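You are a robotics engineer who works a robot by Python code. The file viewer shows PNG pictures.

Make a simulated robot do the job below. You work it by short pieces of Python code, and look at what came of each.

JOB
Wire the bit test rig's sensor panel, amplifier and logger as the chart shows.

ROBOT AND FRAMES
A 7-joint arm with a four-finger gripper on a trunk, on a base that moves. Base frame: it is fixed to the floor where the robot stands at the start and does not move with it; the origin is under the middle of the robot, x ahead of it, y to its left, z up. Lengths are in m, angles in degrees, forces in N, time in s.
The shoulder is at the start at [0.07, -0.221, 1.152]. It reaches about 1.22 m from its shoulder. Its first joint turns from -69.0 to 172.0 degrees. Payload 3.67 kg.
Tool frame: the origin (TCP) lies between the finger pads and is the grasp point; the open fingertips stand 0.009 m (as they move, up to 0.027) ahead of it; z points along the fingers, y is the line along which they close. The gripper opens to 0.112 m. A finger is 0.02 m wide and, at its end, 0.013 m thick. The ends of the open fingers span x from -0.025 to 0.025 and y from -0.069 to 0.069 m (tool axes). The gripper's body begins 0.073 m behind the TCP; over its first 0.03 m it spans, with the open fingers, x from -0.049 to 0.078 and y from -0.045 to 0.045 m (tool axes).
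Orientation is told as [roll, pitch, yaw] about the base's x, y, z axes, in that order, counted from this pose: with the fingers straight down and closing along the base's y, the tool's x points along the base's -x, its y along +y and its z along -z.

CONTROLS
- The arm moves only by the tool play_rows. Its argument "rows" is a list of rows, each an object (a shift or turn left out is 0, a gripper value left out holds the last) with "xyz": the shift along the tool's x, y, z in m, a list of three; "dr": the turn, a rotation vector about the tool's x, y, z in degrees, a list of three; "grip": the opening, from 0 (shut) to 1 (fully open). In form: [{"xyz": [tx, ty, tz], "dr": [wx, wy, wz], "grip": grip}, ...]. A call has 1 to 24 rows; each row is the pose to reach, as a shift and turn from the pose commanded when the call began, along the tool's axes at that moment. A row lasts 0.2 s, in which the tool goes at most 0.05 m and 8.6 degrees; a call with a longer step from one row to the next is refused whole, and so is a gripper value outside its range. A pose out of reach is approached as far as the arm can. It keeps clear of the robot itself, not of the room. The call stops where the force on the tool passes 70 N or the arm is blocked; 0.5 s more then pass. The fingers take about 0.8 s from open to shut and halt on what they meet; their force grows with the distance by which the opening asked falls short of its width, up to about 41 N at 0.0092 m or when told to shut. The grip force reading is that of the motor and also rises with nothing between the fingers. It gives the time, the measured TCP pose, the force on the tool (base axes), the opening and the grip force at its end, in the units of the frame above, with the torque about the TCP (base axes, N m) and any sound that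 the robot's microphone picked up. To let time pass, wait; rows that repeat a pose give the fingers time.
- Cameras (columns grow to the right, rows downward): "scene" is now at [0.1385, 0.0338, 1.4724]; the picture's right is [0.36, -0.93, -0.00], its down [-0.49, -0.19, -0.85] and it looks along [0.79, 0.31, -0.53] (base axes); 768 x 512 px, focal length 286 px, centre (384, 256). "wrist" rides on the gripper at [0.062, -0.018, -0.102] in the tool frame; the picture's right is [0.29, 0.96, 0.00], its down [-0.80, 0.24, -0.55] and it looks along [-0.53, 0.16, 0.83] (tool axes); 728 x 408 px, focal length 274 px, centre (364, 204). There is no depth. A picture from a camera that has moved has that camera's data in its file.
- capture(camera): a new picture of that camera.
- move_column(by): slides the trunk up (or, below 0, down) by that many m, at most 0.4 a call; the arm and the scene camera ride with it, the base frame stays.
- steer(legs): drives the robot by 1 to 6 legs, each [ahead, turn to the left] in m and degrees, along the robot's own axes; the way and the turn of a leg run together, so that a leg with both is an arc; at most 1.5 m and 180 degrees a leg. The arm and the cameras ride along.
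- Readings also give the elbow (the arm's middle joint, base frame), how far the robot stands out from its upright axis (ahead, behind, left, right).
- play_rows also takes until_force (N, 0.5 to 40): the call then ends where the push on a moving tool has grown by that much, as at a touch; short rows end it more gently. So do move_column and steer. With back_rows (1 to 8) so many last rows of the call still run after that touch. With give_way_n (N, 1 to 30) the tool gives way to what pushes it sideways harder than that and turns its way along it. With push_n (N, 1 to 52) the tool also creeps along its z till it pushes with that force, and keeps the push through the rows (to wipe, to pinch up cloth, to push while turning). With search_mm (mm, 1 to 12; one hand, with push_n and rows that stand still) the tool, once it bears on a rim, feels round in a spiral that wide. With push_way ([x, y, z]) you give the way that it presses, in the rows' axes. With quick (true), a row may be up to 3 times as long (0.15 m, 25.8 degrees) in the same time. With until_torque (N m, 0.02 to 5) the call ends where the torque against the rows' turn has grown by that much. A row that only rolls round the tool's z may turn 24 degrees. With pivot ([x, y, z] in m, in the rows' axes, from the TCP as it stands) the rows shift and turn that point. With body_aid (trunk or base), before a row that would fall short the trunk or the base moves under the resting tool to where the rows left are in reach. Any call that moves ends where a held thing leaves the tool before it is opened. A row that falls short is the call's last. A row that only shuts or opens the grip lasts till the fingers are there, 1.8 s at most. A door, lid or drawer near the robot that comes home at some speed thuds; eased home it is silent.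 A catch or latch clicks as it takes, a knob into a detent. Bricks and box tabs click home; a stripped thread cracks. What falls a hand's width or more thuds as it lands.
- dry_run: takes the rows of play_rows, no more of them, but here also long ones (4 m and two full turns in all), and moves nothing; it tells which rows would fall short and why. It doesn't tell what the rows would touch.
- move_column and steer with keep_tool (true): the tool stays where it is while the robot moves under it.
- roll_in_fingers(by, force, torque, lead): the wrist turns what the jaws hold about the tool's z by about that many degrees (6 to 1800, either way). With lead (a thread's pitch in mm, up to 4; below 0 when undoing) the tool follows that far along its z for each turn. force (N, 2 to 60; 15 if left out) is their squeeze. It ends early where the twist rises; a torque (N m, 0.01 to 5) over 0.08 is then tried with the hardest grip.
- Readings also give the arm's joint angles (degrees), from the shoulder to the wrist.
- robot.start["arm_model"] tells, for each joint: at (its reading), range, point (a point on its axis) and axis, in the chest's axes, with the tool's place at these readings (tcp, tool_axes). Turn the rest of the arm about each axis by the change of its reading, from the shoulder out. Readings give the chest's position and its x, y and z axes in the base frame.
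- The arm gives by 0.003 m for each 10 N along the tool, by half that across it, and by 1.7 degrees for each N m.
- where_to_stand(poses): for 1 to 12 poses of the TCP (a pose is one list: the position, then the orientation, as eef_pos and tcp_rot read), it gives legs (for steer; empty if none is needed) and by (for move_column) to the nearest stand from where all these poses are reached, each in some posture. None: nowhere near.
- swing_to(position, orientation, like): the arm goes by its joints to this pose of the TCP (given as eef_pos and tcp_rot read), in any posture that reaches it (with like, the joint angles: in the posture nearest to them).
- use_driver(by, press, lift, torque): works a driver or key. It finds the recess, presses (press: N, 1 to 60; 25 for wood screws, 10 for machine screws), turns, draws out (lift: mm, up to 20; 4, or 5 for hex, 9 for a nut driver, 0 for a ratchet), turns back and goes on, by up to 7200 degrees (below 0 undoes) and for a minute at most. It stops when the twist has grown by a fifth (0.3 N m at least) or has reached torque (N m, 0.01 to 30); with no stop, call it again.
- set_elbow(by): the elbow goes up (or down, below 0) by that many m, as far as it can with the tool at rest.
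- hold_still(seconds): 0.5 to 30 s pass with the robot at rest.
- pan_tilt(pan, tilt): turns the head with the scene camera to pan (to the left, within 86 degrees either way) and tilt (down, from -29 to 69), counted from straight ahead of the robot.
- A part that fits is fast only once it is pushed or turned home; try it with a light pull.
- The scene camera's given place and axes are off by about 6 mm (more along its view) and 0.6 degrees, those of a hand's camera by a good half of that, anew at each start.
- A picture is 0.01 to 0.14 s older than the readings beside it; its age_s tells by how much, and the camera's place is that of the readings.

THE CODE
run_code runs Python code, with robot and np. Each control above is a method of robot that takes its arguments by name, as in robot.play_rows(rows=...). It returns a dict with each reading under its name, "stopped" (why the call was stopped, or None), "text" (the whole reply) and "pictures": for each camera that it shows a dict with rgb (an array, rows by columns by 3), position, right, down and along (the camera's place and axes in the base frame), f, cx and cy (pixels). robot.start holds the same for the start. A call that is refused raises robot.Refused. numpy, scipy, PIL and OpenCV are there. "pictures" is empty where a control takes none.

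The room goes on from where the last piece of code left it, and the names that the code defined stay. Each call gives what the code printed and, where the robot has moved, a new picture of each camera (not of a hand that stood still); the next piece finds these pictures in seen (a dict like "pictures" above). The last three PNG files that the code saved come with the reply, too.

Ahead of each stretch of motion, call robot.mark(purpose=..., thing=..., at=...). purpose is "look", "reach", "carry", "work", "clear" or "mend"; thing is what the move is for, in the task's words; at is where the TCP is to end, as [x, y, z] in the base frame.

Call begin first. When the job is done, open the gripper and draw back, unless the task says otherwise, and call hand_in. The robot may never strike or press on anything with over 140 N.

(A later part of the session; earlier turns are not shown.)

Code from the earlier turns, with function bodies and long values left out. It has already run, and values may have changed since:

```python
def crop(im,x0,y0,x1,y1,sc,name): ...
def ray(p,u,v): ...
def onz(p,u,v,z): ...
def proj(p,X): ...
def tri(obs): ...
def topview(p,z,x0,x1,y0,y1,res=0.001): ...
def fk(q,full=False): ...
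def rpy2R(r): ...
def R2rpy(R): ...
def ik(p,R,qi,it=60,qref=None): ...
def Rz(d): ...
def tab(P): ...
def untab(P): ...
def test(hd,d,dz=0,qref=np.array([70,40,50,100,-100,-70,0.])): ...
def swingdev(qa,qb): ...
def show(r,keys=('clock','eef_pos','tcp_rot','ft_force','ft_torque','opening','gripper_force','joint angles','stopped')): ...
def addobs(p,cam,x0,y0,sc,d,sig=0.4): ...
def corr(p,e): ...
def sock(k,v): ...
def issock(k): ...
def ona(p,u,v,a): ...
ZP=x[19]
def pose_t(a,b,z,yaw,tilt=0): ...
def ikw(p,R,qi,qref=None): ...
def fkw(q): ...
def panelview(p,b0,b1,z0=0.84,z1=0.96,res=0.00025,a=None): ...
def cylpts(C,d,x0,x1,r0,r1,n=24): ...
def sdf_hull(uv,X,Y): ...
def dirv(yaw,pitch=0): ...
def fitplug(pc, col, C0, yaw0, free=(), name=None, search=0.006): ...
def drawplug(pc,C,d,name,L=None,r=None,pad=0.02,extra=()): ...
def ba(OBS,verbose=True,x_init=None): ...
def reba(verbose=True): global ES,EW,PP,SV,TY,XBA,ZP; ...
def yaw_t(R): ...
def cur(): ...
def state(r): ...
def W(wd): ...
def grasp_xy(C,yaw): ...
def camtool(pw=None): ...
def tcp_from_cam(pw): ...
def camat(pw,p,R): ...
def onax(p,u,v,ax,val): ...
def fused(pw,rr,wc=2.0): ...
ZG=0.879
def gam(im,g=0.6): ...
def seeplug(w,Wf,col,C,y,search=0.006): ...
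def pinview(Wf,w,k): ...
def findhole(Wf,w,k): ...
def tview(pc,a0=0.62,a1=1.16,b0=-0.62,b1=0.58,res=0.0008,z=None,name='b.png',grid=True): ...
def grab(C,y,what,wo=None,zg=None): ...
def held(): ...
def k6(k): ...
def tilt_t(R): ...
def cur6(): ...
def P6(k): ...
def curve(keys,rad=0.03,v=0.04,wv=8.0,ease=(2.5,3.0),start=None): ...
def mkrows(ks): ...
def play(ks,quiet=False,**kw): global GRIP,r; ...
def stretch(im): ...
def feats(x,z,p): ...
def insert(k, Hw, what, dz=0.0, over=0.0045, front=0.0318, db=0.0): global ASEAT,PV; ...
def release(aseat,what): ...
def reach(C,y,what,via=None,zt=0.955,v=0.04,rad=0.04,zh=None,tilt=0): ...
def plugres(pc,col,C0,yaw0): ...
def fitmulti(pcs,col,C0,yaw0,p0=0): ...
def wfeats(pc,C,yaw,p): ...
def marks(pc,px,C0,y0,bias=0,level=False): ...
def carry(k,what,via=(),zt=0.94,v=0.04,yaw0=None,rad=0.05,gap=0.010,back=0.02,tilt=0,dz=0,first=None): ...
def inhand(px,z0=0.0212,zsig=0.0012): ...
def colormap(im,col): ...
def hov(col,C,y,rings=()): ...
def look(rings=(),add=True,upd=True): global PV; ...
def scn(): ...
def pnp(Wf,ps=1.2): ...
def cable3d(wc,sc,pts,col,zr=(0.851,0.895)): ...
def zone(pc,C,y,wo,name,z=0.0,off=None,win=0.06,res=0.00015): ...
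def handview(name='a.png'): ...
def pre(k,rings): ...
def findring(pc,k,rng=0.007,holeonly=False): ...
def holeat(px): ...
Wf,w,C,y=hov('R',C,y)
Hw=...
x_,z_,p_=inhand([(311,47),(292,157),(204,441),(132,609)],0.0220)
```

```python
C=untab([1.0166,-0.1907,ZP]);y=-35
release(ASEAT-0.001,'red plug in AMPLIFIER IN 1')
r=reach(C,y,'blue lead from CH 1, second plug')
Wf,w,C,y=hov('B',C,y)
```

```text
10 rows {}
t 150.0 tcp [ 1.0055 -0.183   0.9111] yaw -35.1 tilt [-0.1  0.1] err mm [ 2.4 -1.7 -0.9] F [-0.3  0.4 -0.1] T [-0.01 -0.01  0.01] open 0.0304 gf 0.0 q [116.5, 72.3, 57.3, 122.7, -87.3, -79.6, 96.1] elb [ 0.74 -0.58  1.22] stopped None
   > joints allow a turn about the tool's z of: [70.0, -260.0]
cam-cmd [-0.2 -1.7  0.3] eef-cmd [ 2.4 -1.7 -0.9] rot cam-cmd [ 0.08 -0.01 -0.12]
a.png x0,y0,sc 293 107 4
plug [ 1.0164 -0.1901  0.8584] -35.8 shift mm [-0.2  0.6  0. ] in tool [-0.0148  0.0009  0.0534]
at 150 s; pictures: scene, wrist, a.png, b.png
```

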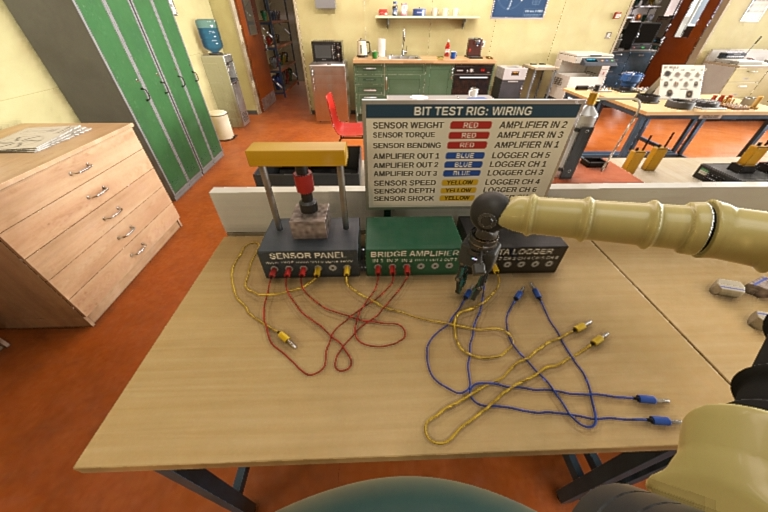

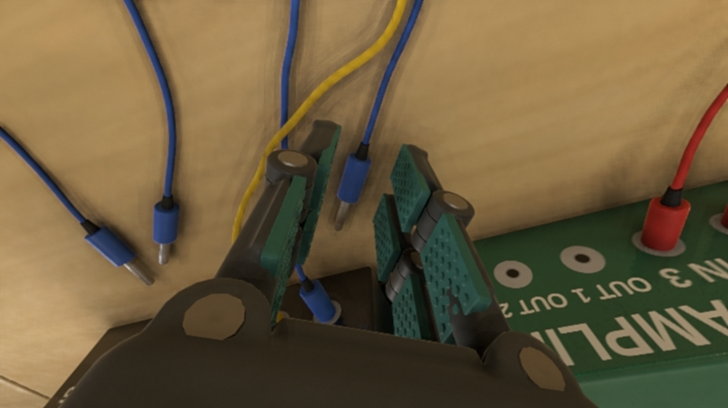

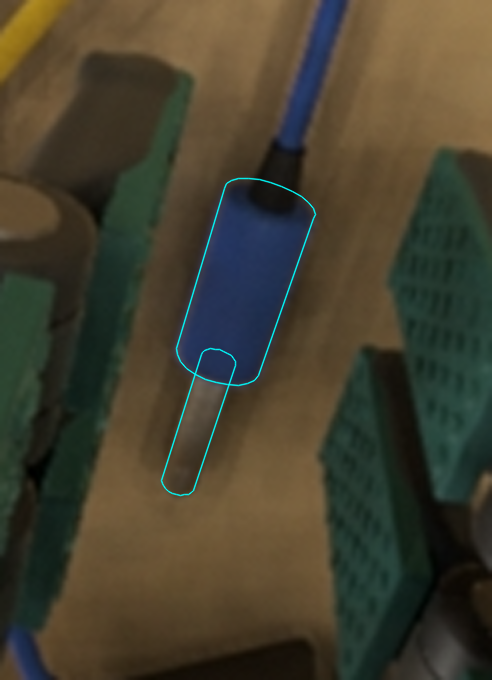

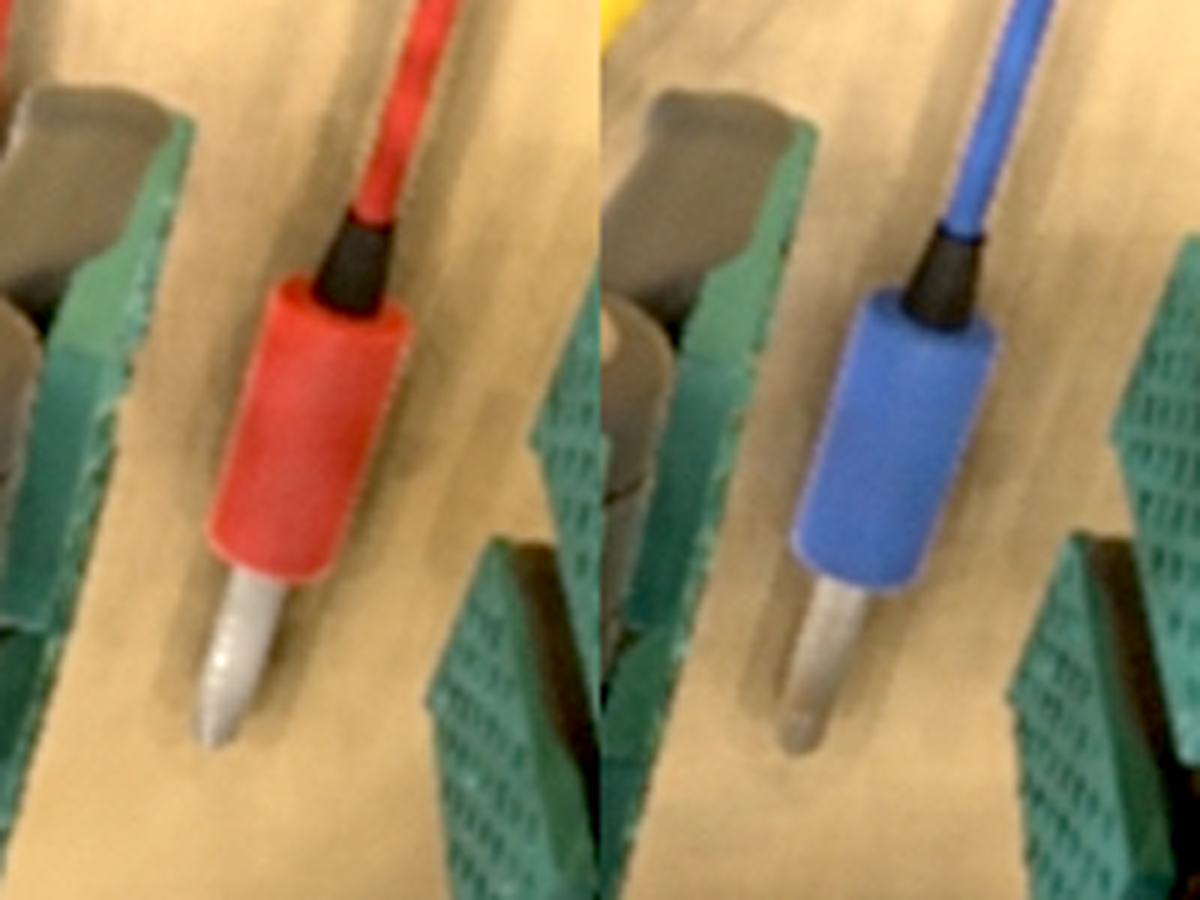

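```python
r=grab(C,y,'blue lead from CH 1, second plug',wo=0.025,zg=ZG+0.0005)
if held():
    r=carry('A5','blue plug to AMPLIFIER OUT 2',first=[cur()[0],cur()[1]+0.005,0.918,cur()[3]+6,0],zt=0.918,v=0.03,back=0.012)
    Wf,w,Hw=pre('A5',['L3','S5'])
```

```text
t 151.9 tcp [ 1.0023 -0.1808  0.8786] yaw -35.6 tilt [-0.2  0.1] err mm [-0.6 -0.6 -0.9] F [ 1.  -0.3 -1. ] T [0.04 0.01 0.01] open 0.015 gf 40.3 q [114.6, 71.7, 55.3, 122.6, -89.6, -76.4, 97.2] elb [ 0.75 -0.57  1.21] stopped None
   > mean force: [0.01, -0.05, 0.29]
   > joints allow a turn about the tool's z of: [70.0, -270.0]
8 rows {} tip nearest to panel 0.0085
t 153.9 tcp [ 1.0318 -0.1079  0.9093] yaw -0.3 tilt [-0.1  0.2] err mm [ 0.3  1.  -1.9] F [-0.   0.4  0.4] T [-0.01  0.07  0.  ] open 0.015 gf 41.1 q [112.5, 62.4, 59.8, 118.9, -85.7, -76.2, 66.6] elb [ 0.81 -0.52  1.24] stopped None
   > joints allow a turn about the tool's z of: [100.0, -230.0]
cam-cmd [-0.3  0.5 -1.6] eef-cmd [ 0.3  1.  -1.9] rot cam-cmd [ 0.23 -0.08 -0.14]
L3 0.0 [0.  0.6 0.2]
S5 0.52 [-0.  -0.2 -1. ]
hole px [261. 867.] area 4976 in tool [-0.0695 -0.0007  0.0201]
hole from TCP [ 0.0695 -0.0009 -0.0201] model [ 0.0695 -0.0005 -0.0196]
at 154 s; pictures: scene, wrist, b.png
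```

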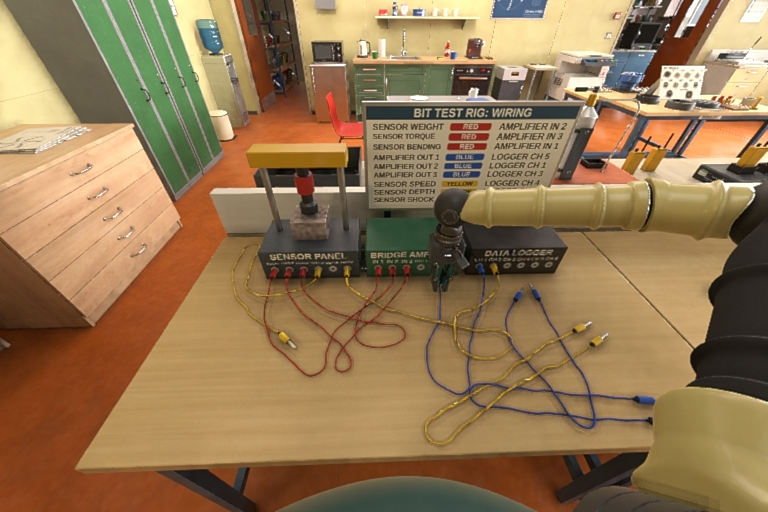

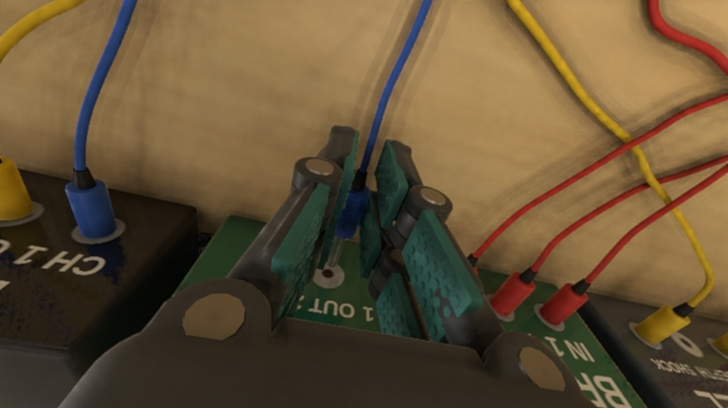

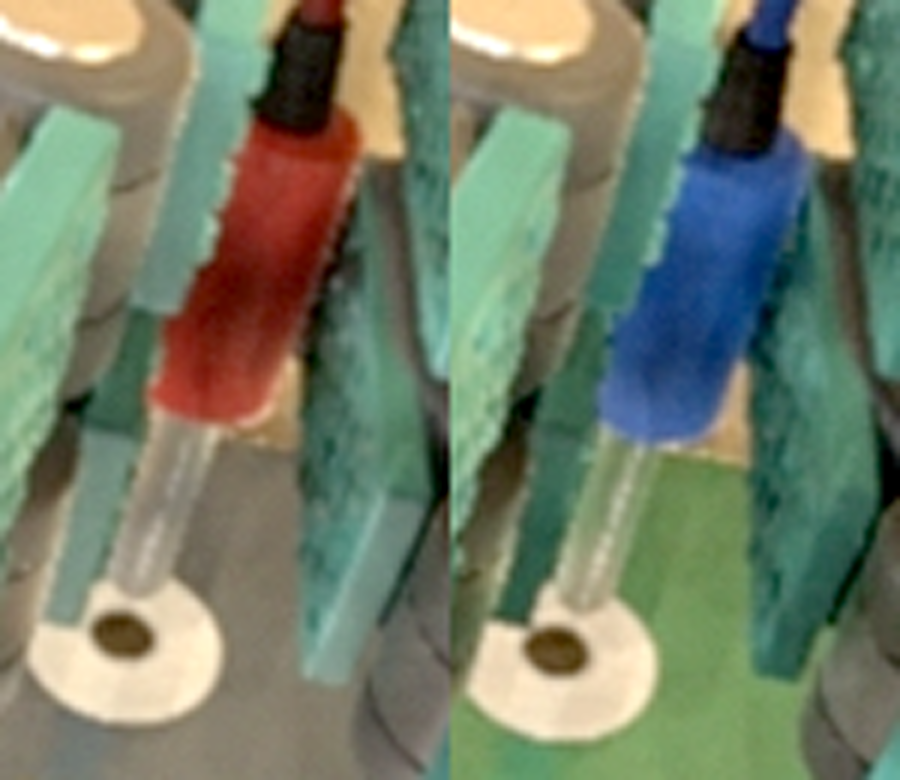

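```python
x_,z_,p_=inhand([(313,47),(293,157),(204,443),(132,612)],0.0208)
r=insert('A5',Hw,'push the blue plug into AMPLIFIER OUT 2',dz=float(Hw[2]+z_)+0.0003,front=-x_+0.015,db=-0.0005)
tview(scn(),name='b.png')
```

```text
x,z,pitch [-18.4776  20.6126  -0.0998] res [-0.2  0.4 -0.1 -0.8 -0.4  0.5 -0.2 -0.2 -0.2] tip -61.47755628182061 20.687498710350713
t 156.9 tcp [ 1.0681 -0.1083  0.9111] yaw 0.1 tilt [-0.3  0.4] err mm [-3.9  1.7 -0.2] F [-12.8   4.2  -0.6] T [0.09 0.26 0.09] open 0.015 gf 41.1 q [112.0, 60.4, 60.1, 113.4, -83.7, -76.1, 62.3] elb [ 0.82 -0.51  1.24] stopped None
   > joints allow a turn about the tool's z of: [110.0, -230.0]
   > heard: snap
at 157 s; pictures: scene, wrist, a.png, b.png
```

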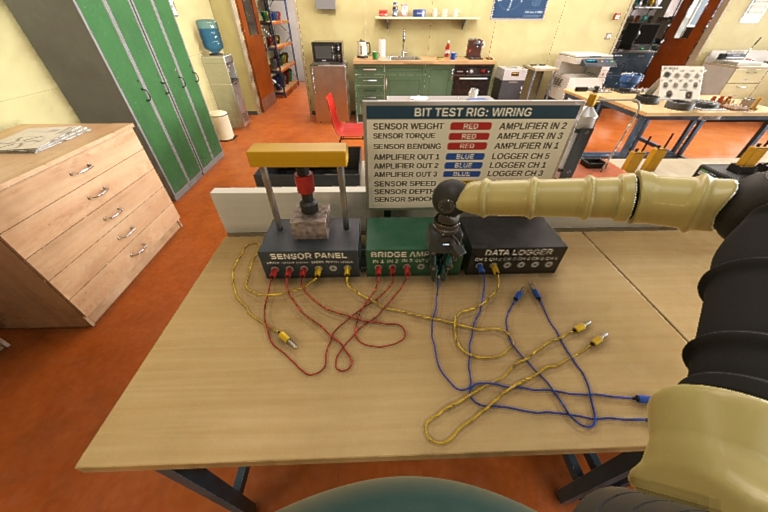

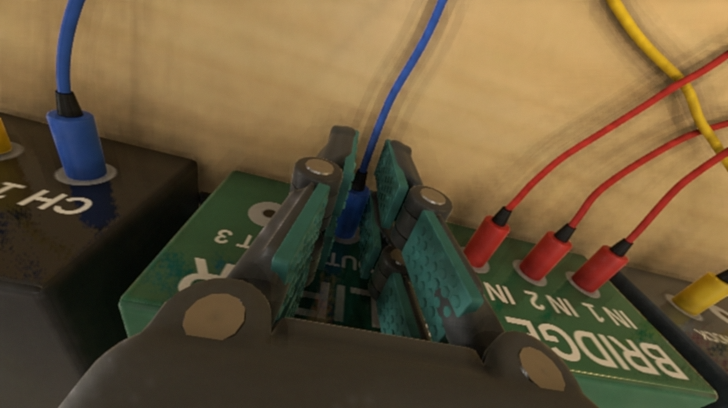

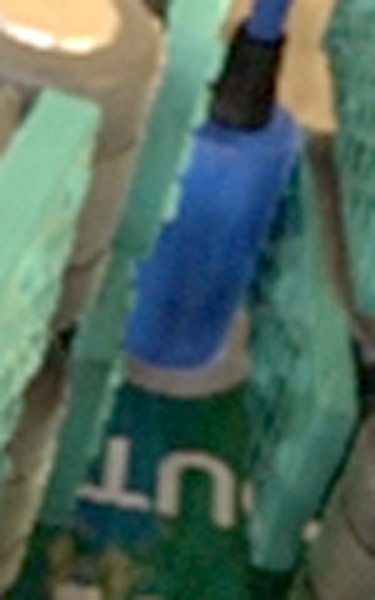

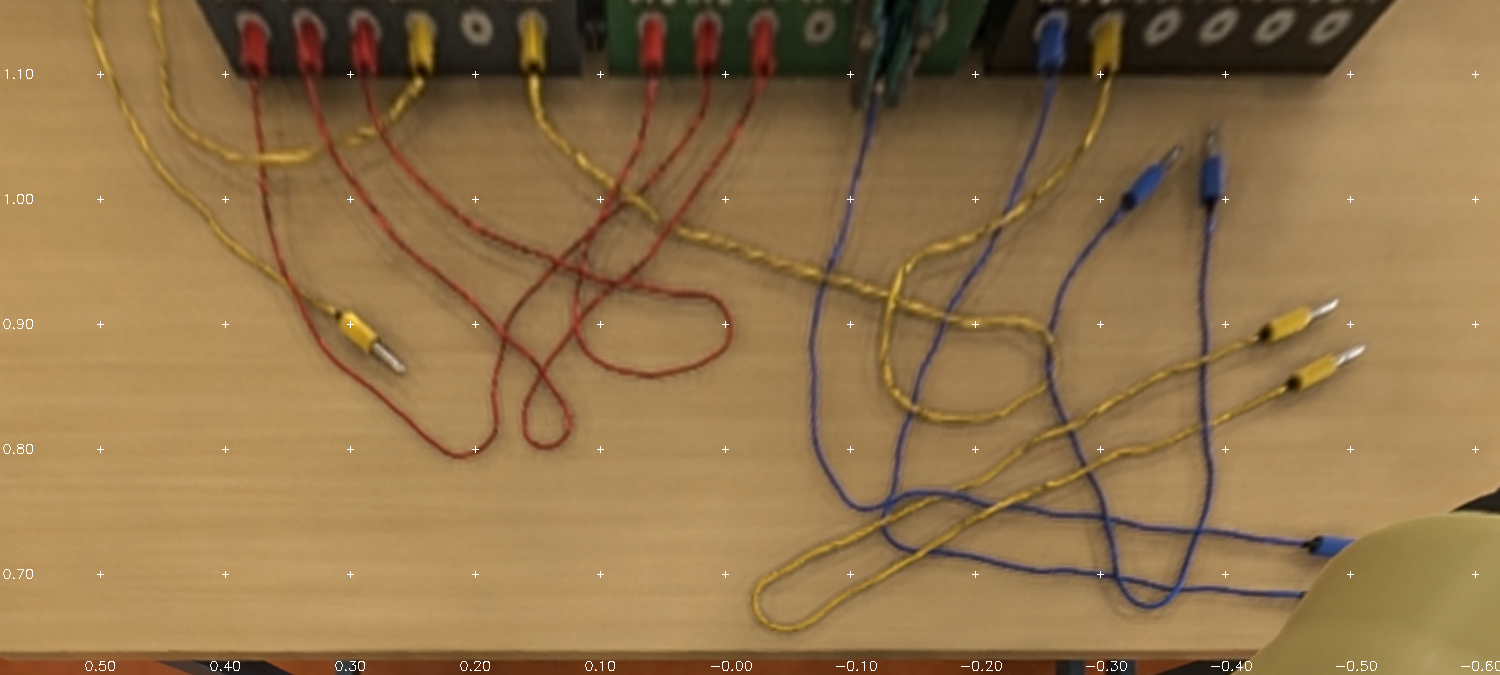

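```python
C=untab([1.007,-0.332,ZP]);y=-42
release(ASEAT-0.0005,'blue plug in AMPLIFIER OUT 2')
r=reach(C,y,'second blue lead, first plug')
Wf,w,C,y=hov('B',C,y,['L3','L4','L5','L6'])
```

```text
10 rows {}
t 160.1 tcp [ 0.9936 -0.3214  0.9121] yaw -41.8 tilt [-0.   0.1] err mm [-1.1 -0.4  0.1] F [-0.2  0.4 -0.6] T [-0.02 -0.01 -0.02] open 0.0305 gf 0.0 q [121.4, 87.7, 55.5, 120.5, -90.7, -86.6, 87.4] elb [ 0.63 -0.63  1.16] stopped None
   > joints allow a turn about the tool's z of: [80.0, -260.0]
cam-cmd [-1.8 -1.4  1.4] eef-cmd [-1.1 -0.4  0.1] rot cam-cmd [ 0.08 -0.2   0.13]
L3 0.0 [-0. -7.  7.]
L4 0.95 [ 0.   0.4 -0.2]
L5 0.38 [ 0.   1.  -1.4]
L6 0.0 [ 0. -7. -1.]
a.png x0,y0,sc 296 109 4
plug [ 1.0075 -0.3299  0.8584] -42.8 shift mm [0.5 2.1 0. ] in tool [-0.0158  0.0029  0.0541]
at 160 s; pictures: scene, wrist, a.png, b.png
```

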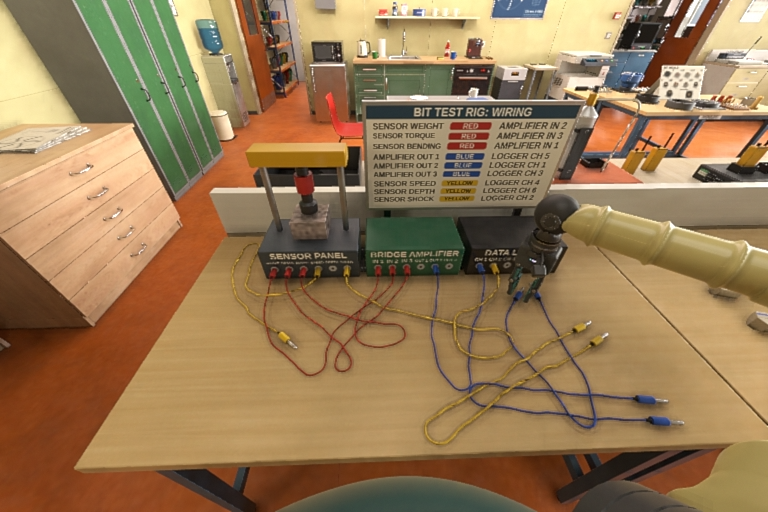

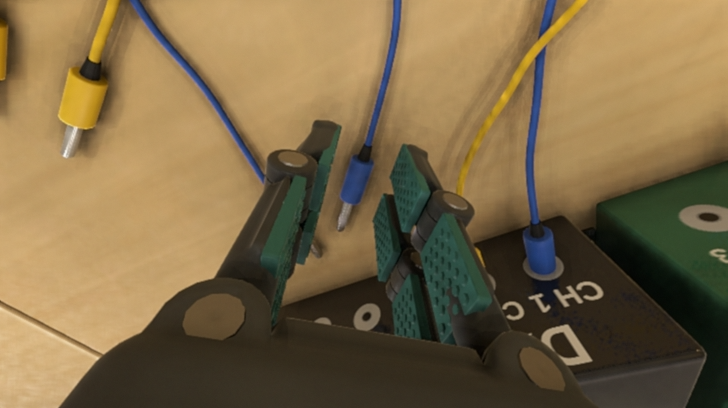

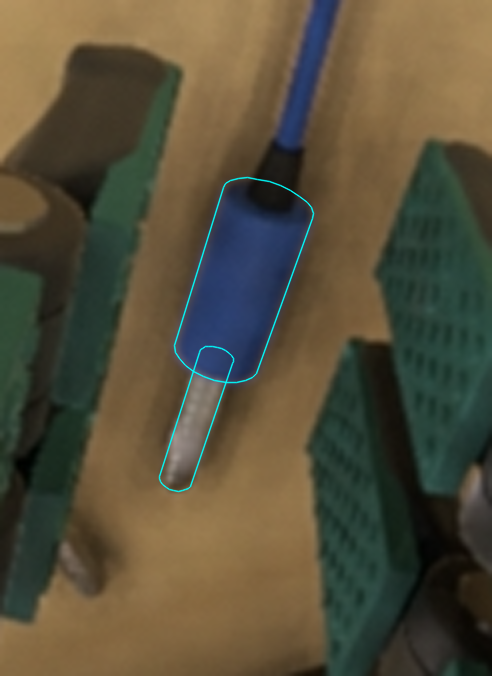

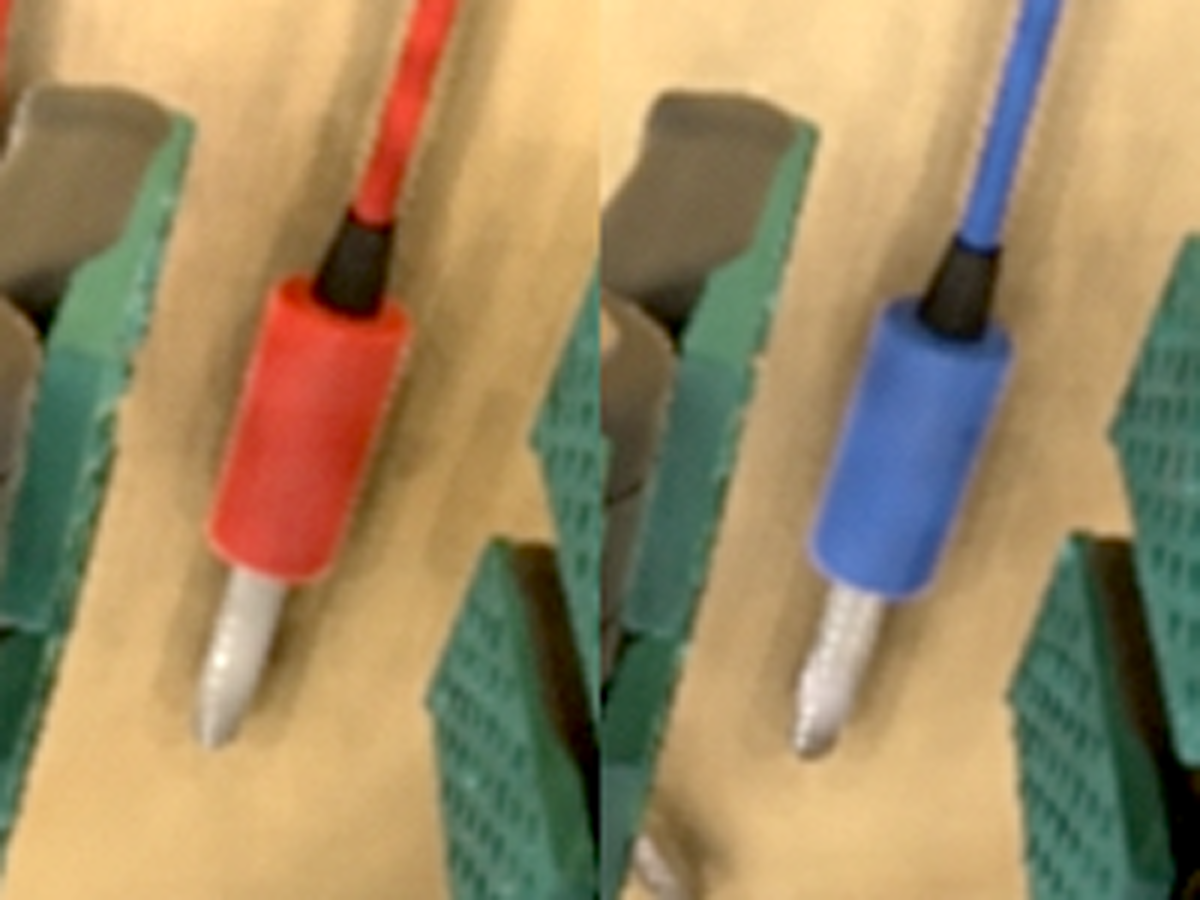

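```python
r=grab(C,y,'second blue lead, first plug',wo=0.026,zg=ZG+0.0005)
if held():
    r=carry('A6','blue plug to AMPLIFIER OUT 3',zt=0.938,v=0.035,back=0.025,dz=0.0005)
    Wf,w,Hw=pre('A6',['A4','L3'])
```

```text
t 162.0 tcp [ 0.9946 -0.3169  0.8778] yaw -42.9 tilt [-0.   0.1] err mm [-1.1  1.6 -1.7] F [0.7 0.4 0.3] T [ 0.01 -0.    0.01] open 0.0142 gf 41.2 q [119.3, 86.8, 53.2, 120.0, -92.3, -82.7, 88.9] elb [ 0.64 -0.64  1.16] stopped None
   > mean force: [-0.28, 0.1, 0.25]
   > joints allow a turn about the tool's z of: [80.0, -260.0]
10 rows {} tip nearest to panel 0.0085
t 164.6 tcp [ 1.032  -0.1489  0.9107] yaw -0.0 tilt [0.1 0.2] err mm [ 0.5  2.  -1. ] F [-0.5 -0.1 -0.6] T [ 0.04  0.04 -0.01] open 0.0142 gf 40.2 q [112.8, 67.1, 59.6, 119.1, -86.8, -77.6, 62.3] elb [ 0.78 -0.55  1.23] stopped None
   > joints allow a turn about the tool's z of: [110.0, -230.0]
cam-cmd [0.7 2.6 0.7] eef-cmd [ 0.5  2.  -1. ] rot cam-cmd [ 0.22 -0.18  0.18]
A4 0.0 [0. 1. 7.]
L3 0.59 [-0.   0.2 -1.8]
hole px [244. 834.] area 6243 in tool [-0.0691 -0.0026  0.0228]
hole from TCP [ 0.0691 -0.0024 -0.0227] model [ 0.0691 -0.0013 -0.0211]
at 165 s; pictures: scene, wrist, b.png
```

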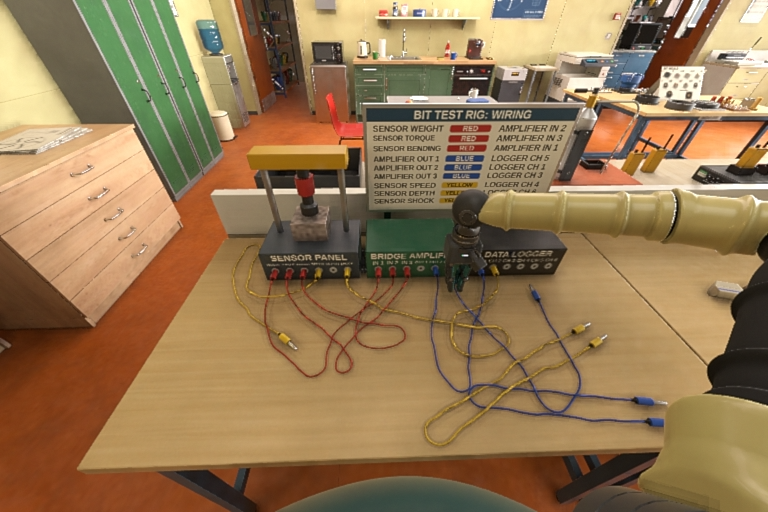

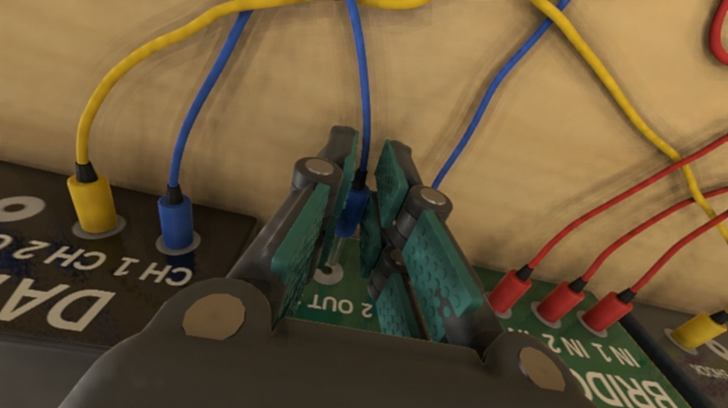

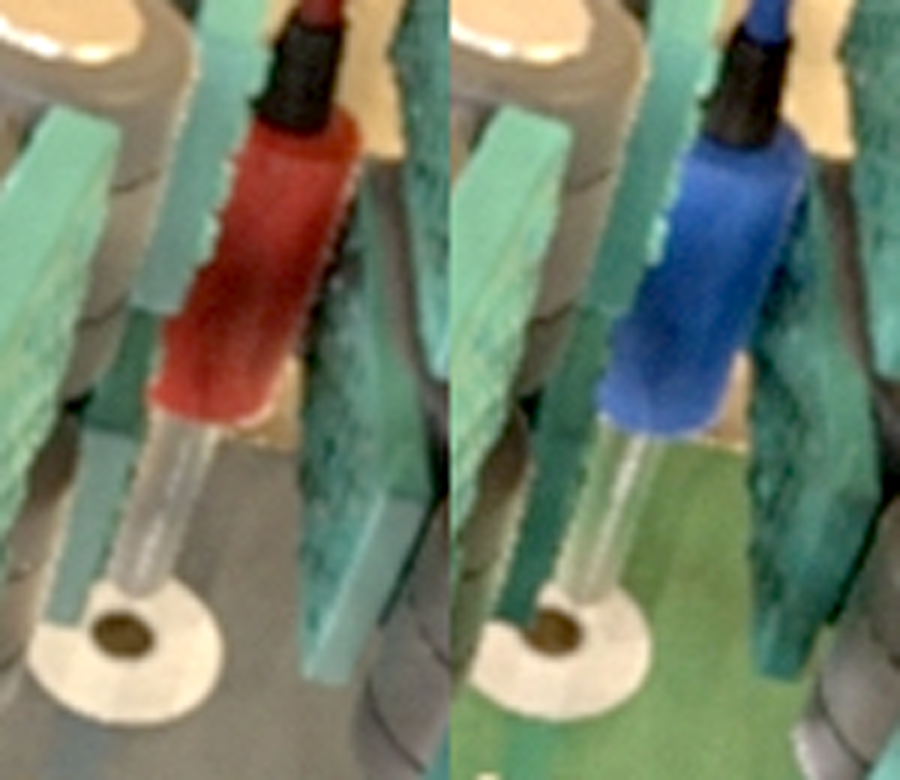

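```python
x_,z_,p_=inhand([(314,40),(294,149),(205,436),(133,606)],0.0208)
Hw=holeat((104,632))
r=insert('A6',Hw,'push the blue plug into AMPLIFIER OUT 3',dz=float(Hw[2]+z_)+0.0004,front=-x_+0.015,db=0.0)
tview(scn(),name='b.png')
```

```text
x,z,pitch [-17.967   21.0117  -0.0917] res [ 0.   0.2  0.  -0.6 -0.2  0.6 -0.1 -0.2  0.2] tip -60.966966567811234 21.080492780023064
picked hole from TCP [ 0.0691 -0.0011 -0.0221]
t 167.5 tcp [ 1.0692 -0.1513  0.9109] yaw 0.1 tilt [-0.1  0.3] err mm [-3.2 -0.1 -0.1] F [-13.2   0.3   2.4] T [0.02 0.12 0.02] open 0.0142 gf 41.1 q [112.5, 64.6, 59.2, 113.6, -85.0, -76.7, 58.8] elb [ 0.8  -0.53  1.24] stopped None
   > joints allow a turn about the tool's z of: [110.0, -230.0]
   > heard: snap
at 168 s; pictures: scene, wrist, a.png, b.png
```

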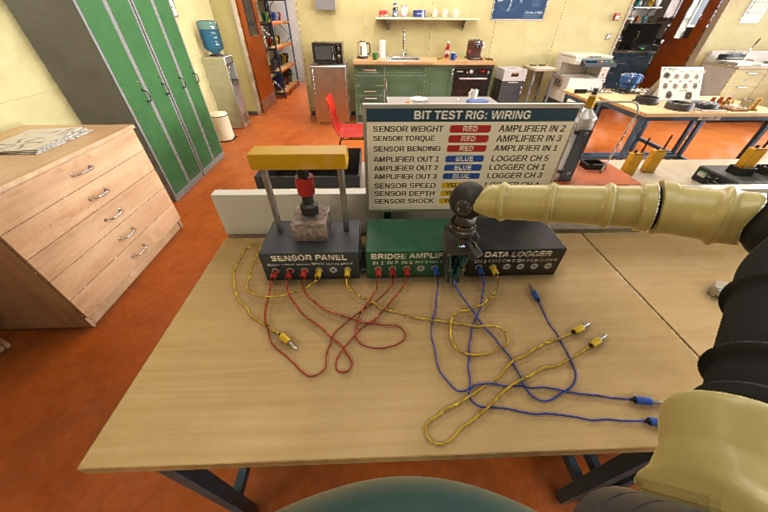

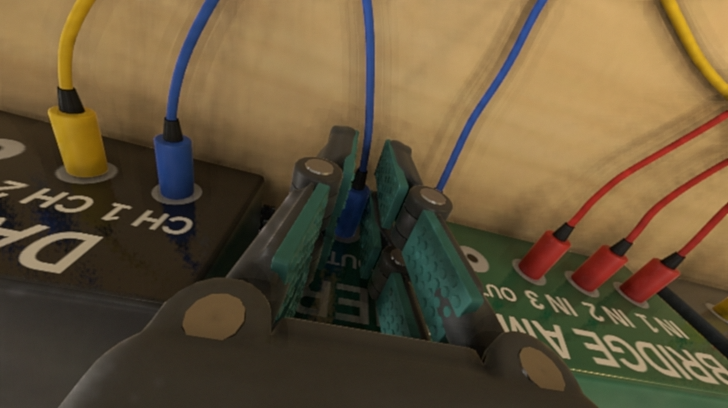

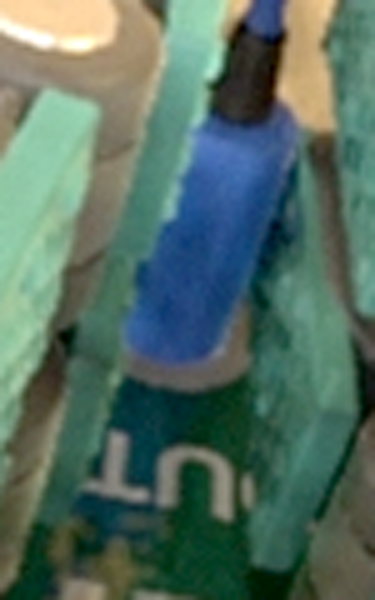

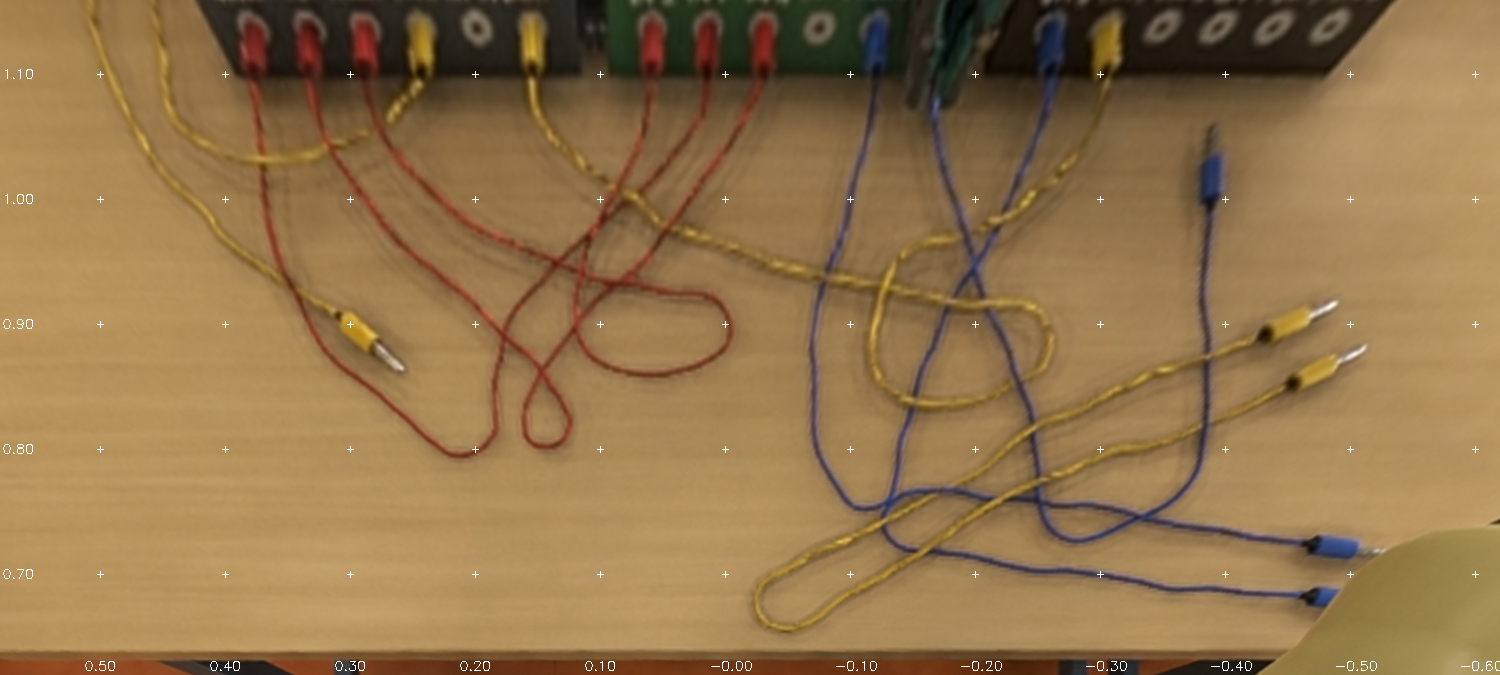

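```python
C=untab([1.013,-0.3856,ZP]);y=-2
release(ASEAT-0.0005,'blue plug in AMPLIFIER OUT 3')
r=reach(C,y,'second blue lead, second plug')
Wf,w,C,y=hov('B',C,y,['L3','L4','L5','L6'])
```

```text
10 rows {}
t 170.7 tcp [ 0.9946 -0.3855  0.9118] yaw -2.0 tilt [-0.1  0.1] err mm [-1.9 -0.5 -0.2] F [-0.6 -0.4 -0.6] T [-0.02 -0.01  0.  ] open 0.0305 gf 0.1 q [119.3, 92.8, 58.2, 117.1, -92.4, -88.5, 39.8] elb [ 0.59 -0.65  1.15] stopped None
   > joints allow a turn about the tool's z of: [130.0, -210.0]
cam-cmd [-2.1 -1.   1.6] eef-cmd [-1.9 -0.5 -0.2] rot cam-cmd [ 0.07 -0.    0.01]
L3 0.4 [-0.   0.  -1.2]
L4 0.95 [ 0.   0.8 -0.4]
L5 0.79 [-0.   1.4 -0.2]
L6 0.0 [0.  7.  1.6]
a.png x0,y0,sc 295 111 4
plug [ 1.0128 -0.3853  0.8584] -1.4 shift mm [-0.2  0.3  0. ] in tool [-0.0176  0.0007  0.0541]
at 171 s; pictures: scene, wrist, a.png, b.png
```

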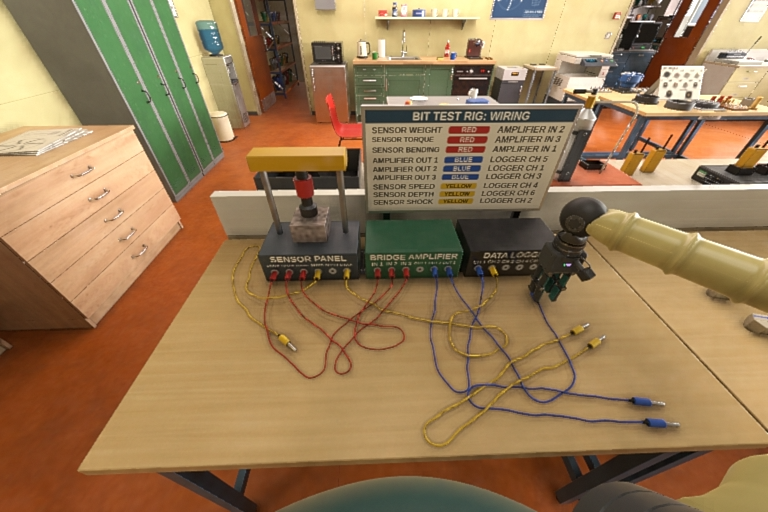

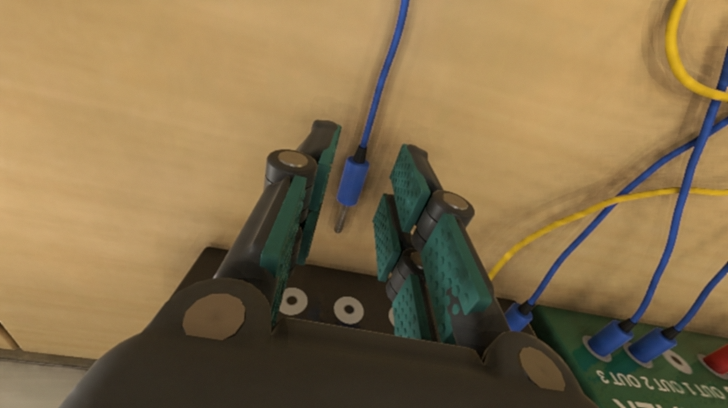

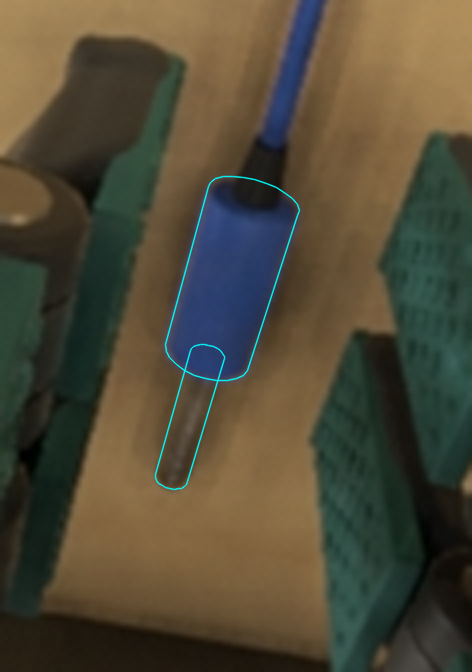

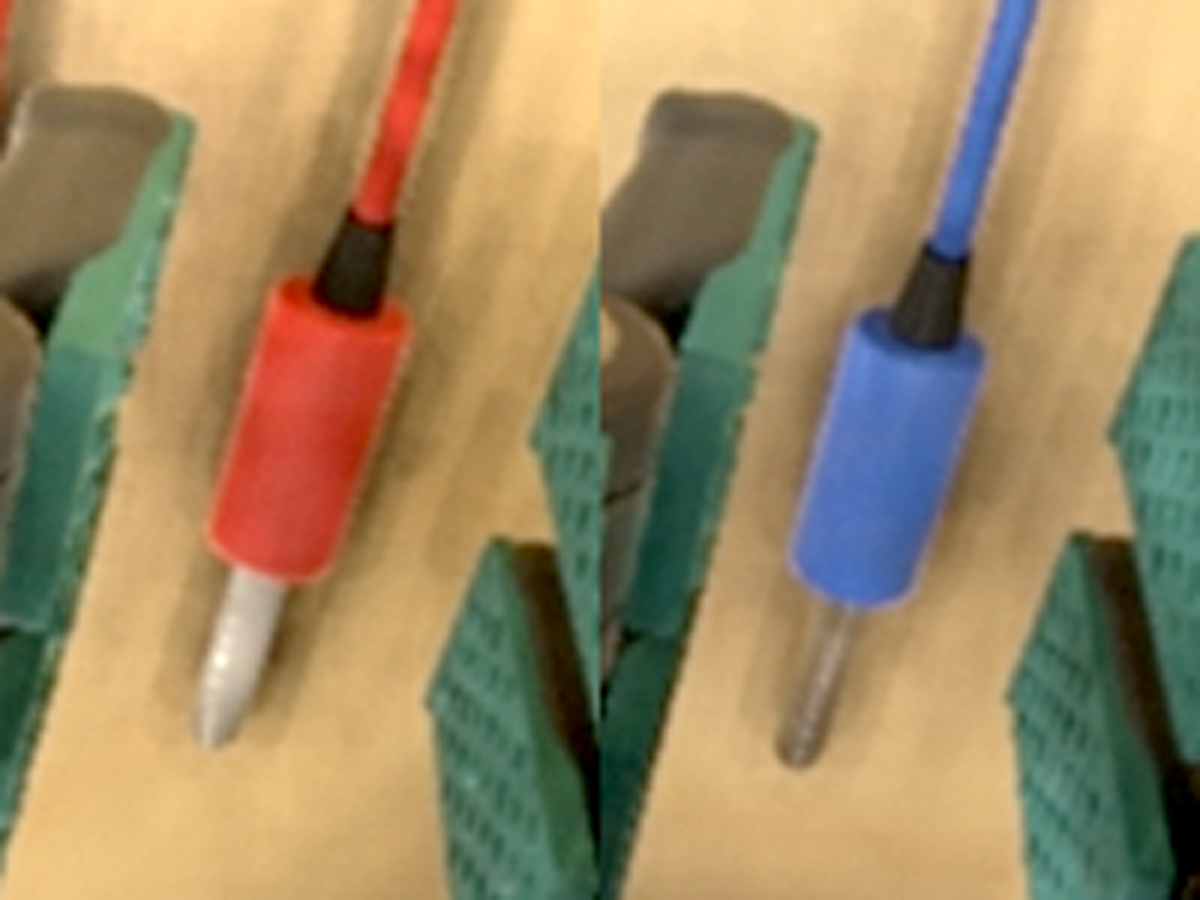

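```python
crop(seen['scene']['rgb'],355,100,595,215,6,'c.png')
r=grab(C,y,'second blue lead, second plug',wo=0.028,zg=ZG+0.0005)
if held():
    r=carry('L3','blue plug to LOGGER CH 3',first=[cur()[0]+0.002,cur()[1]+0.004,0.914,cur()[3],0],zt=0.918,v=0.03,back=0.012,dz=0.0005)
    Wf,w,Hw=pre('L3',['L5','L6','A4'])
```

```text
t 172.5 tcp [ 0.9974 -0.3847  0.879 ] yaw -1.4 tilt [-0.1  0.1] err mm [ 0.8  0.1 -0.5] F [-0.5 -0.9  0.9] T [ 0.   -0.02 -0.01] open 0.0149 gf 41.0 q [117.5, 92.2, 55.8, 116.3, -93.9, -84.4, 39.1] elb [ 0.6  -0.65  1.15] stopped None
   > mean force: [-0.11, 0.27, 0.18]
   > joints allow a turn about the tool's z of: [130.0, -210.0]
6 rows {} tip nearest to panel 0.0085
t 174.0 tcp [ 1.0322 -0.3254  0.9117] yaw 0.1 tilt [-0.3 -0. ] err mm [ 0.7 -0.4  0. ] F [ 0.1  0.7 -0.6] T [0.   0.03 0.01] open 0.0149 gf 40.7 q [118.5, 83.9, 56.4, 114.8, -89.5, -84.2, 43.1] elb [ 0.66 -0.62  1.18] stopped None
   > joints allow a turn about the tool's z of: [120.0, -210.0]
cam-cmd [ 0.9 -2.3 -0.4] eef-cmd [ 0.7 -0.4  0. ] rot cam-cmd [-0.05  0.25  0.08]
L5 0.96 [ 0.   0.6 -0.4]
L6 0.96 [ 0.   0.2 -0.4]
A4 0.94 [-0.   2.6 -0.6]
pnp shift mm [ 0.8 -0.9 -0.3] rot [0.03 0.   0.  ] rms 0.38
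hole px [298. 857.] area 4730 in tool [-0.0683  0.002   0.0208]
hole from TCP [ 0.0682  0.002  -0.021 ] model [ 0.0682  0.0017 -0.0208]
at 174 s; pictures: scene, wrist, c.png, b.png
```

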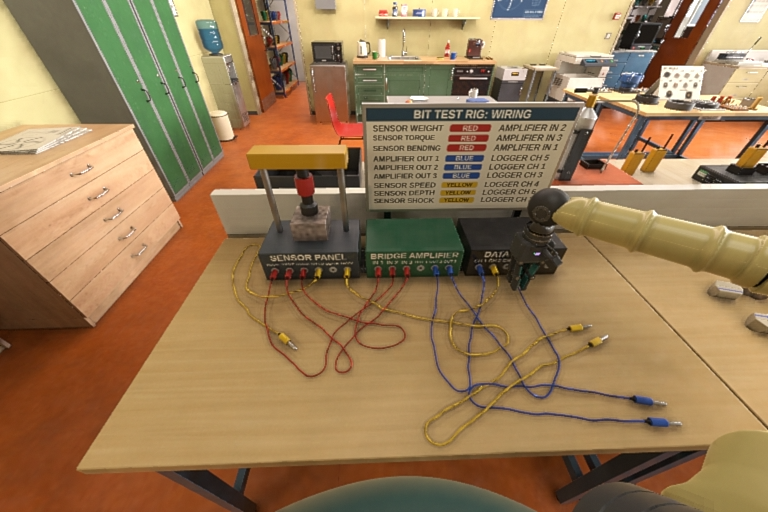

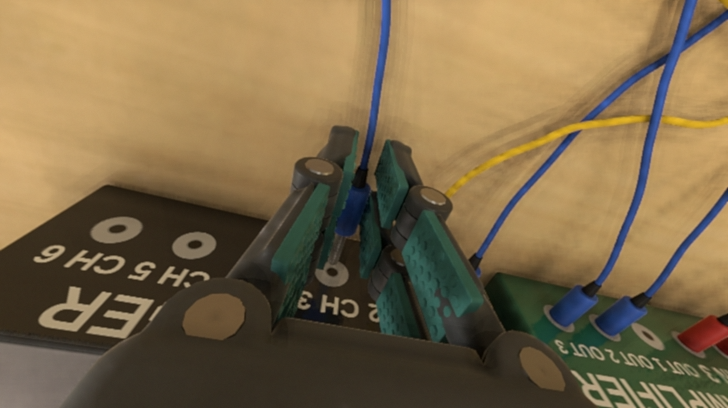

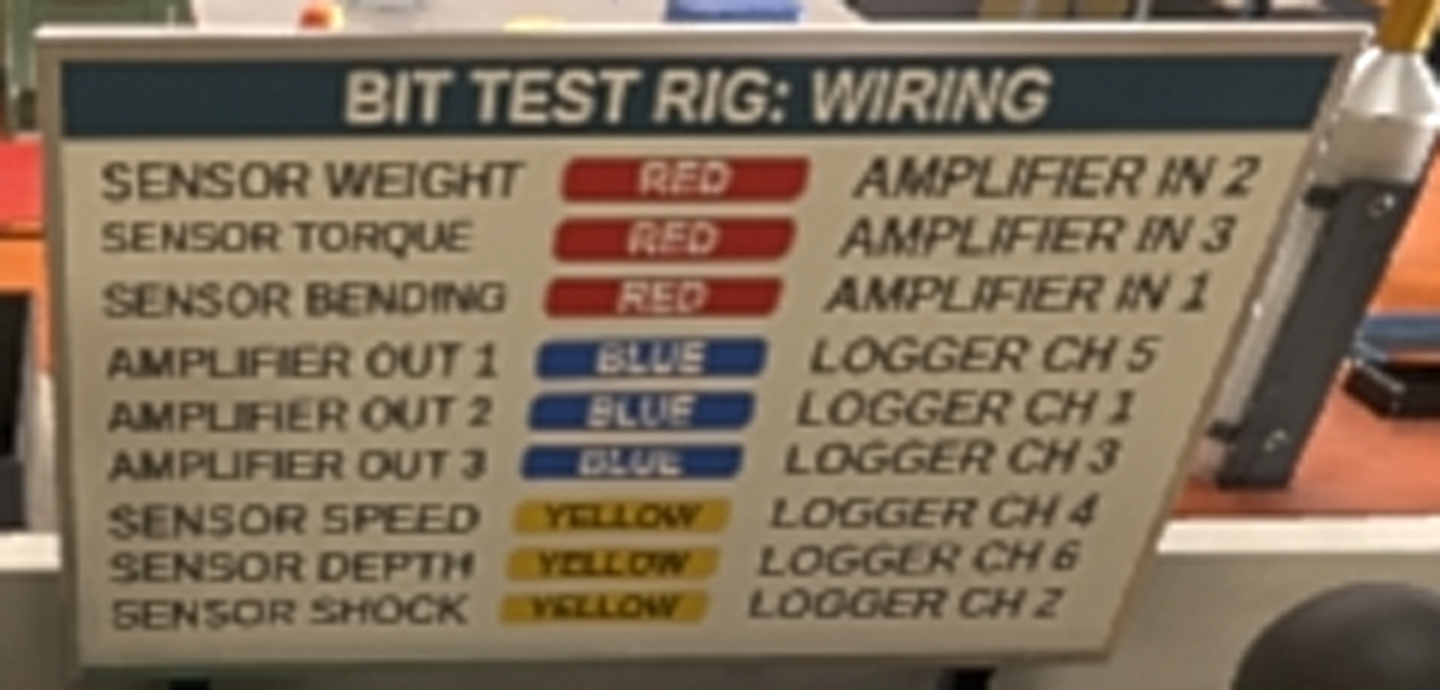

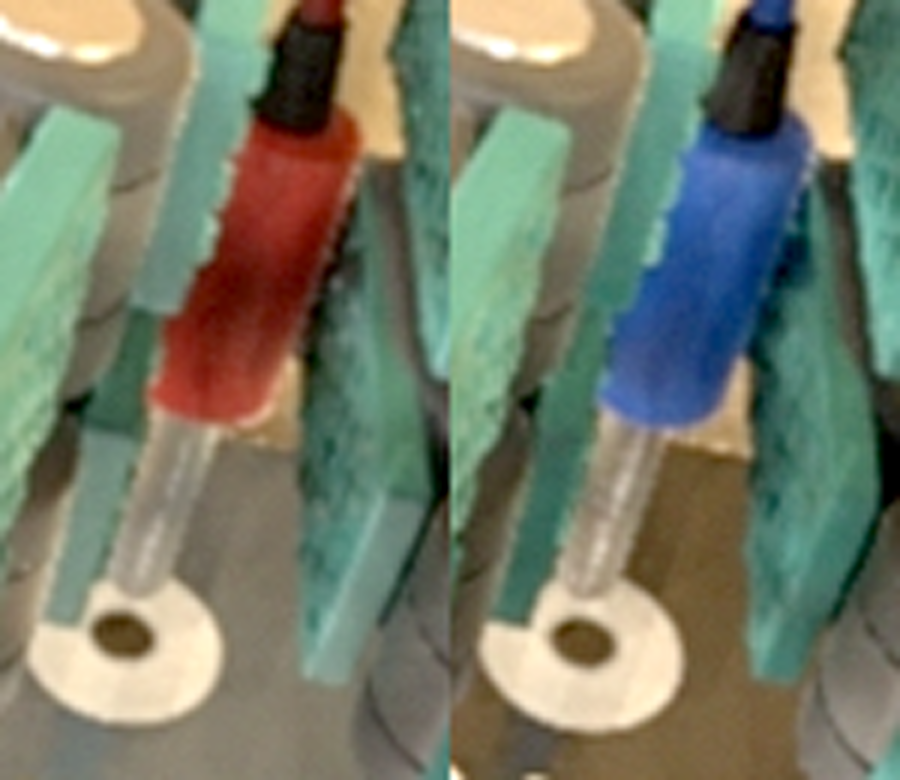

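```python
x_,z_,p_=inhand([(318,29),(298,138),(207,429),(135,598)],0.0210)
r=insert('L3',Hw,'push the blue plug into LOGGER CH 3',dz=float(Hw[2]+z_)+0.0003,front=-x_+0.015,db=-0.0008)
tview(scn(),name='b.png')
```

```text
x,z,pitch [-16.804   20.8836  -0.2387] res [-0.   0.2 -0.  -0.2 -0.1  0.  -0.  -0.  -0.1] tip -59.803670376723176 21.062752992712156
t 176.9 tcp [ 1.0704 -0.3238  0.9126] yaw -0.3 tilt [-0.5 -0.2] err mm [-2.2  0.5  0.8] F [-14.3  -4.7  -1.2] T [-0.11  0.25 -0.18] open 0.0149 gf 41.0 q [117.8, 79.5, 55.7, 109.5, -87.5, -82.4, 41.7] elb [ 0.69 -0.61  1.2 ] stopped None
   > joints allow a turn about the tool's z of: [130.0, -210.0]
   > heard: snap
at 177 s; pictures: scene, wrist, a.png, b.png
```

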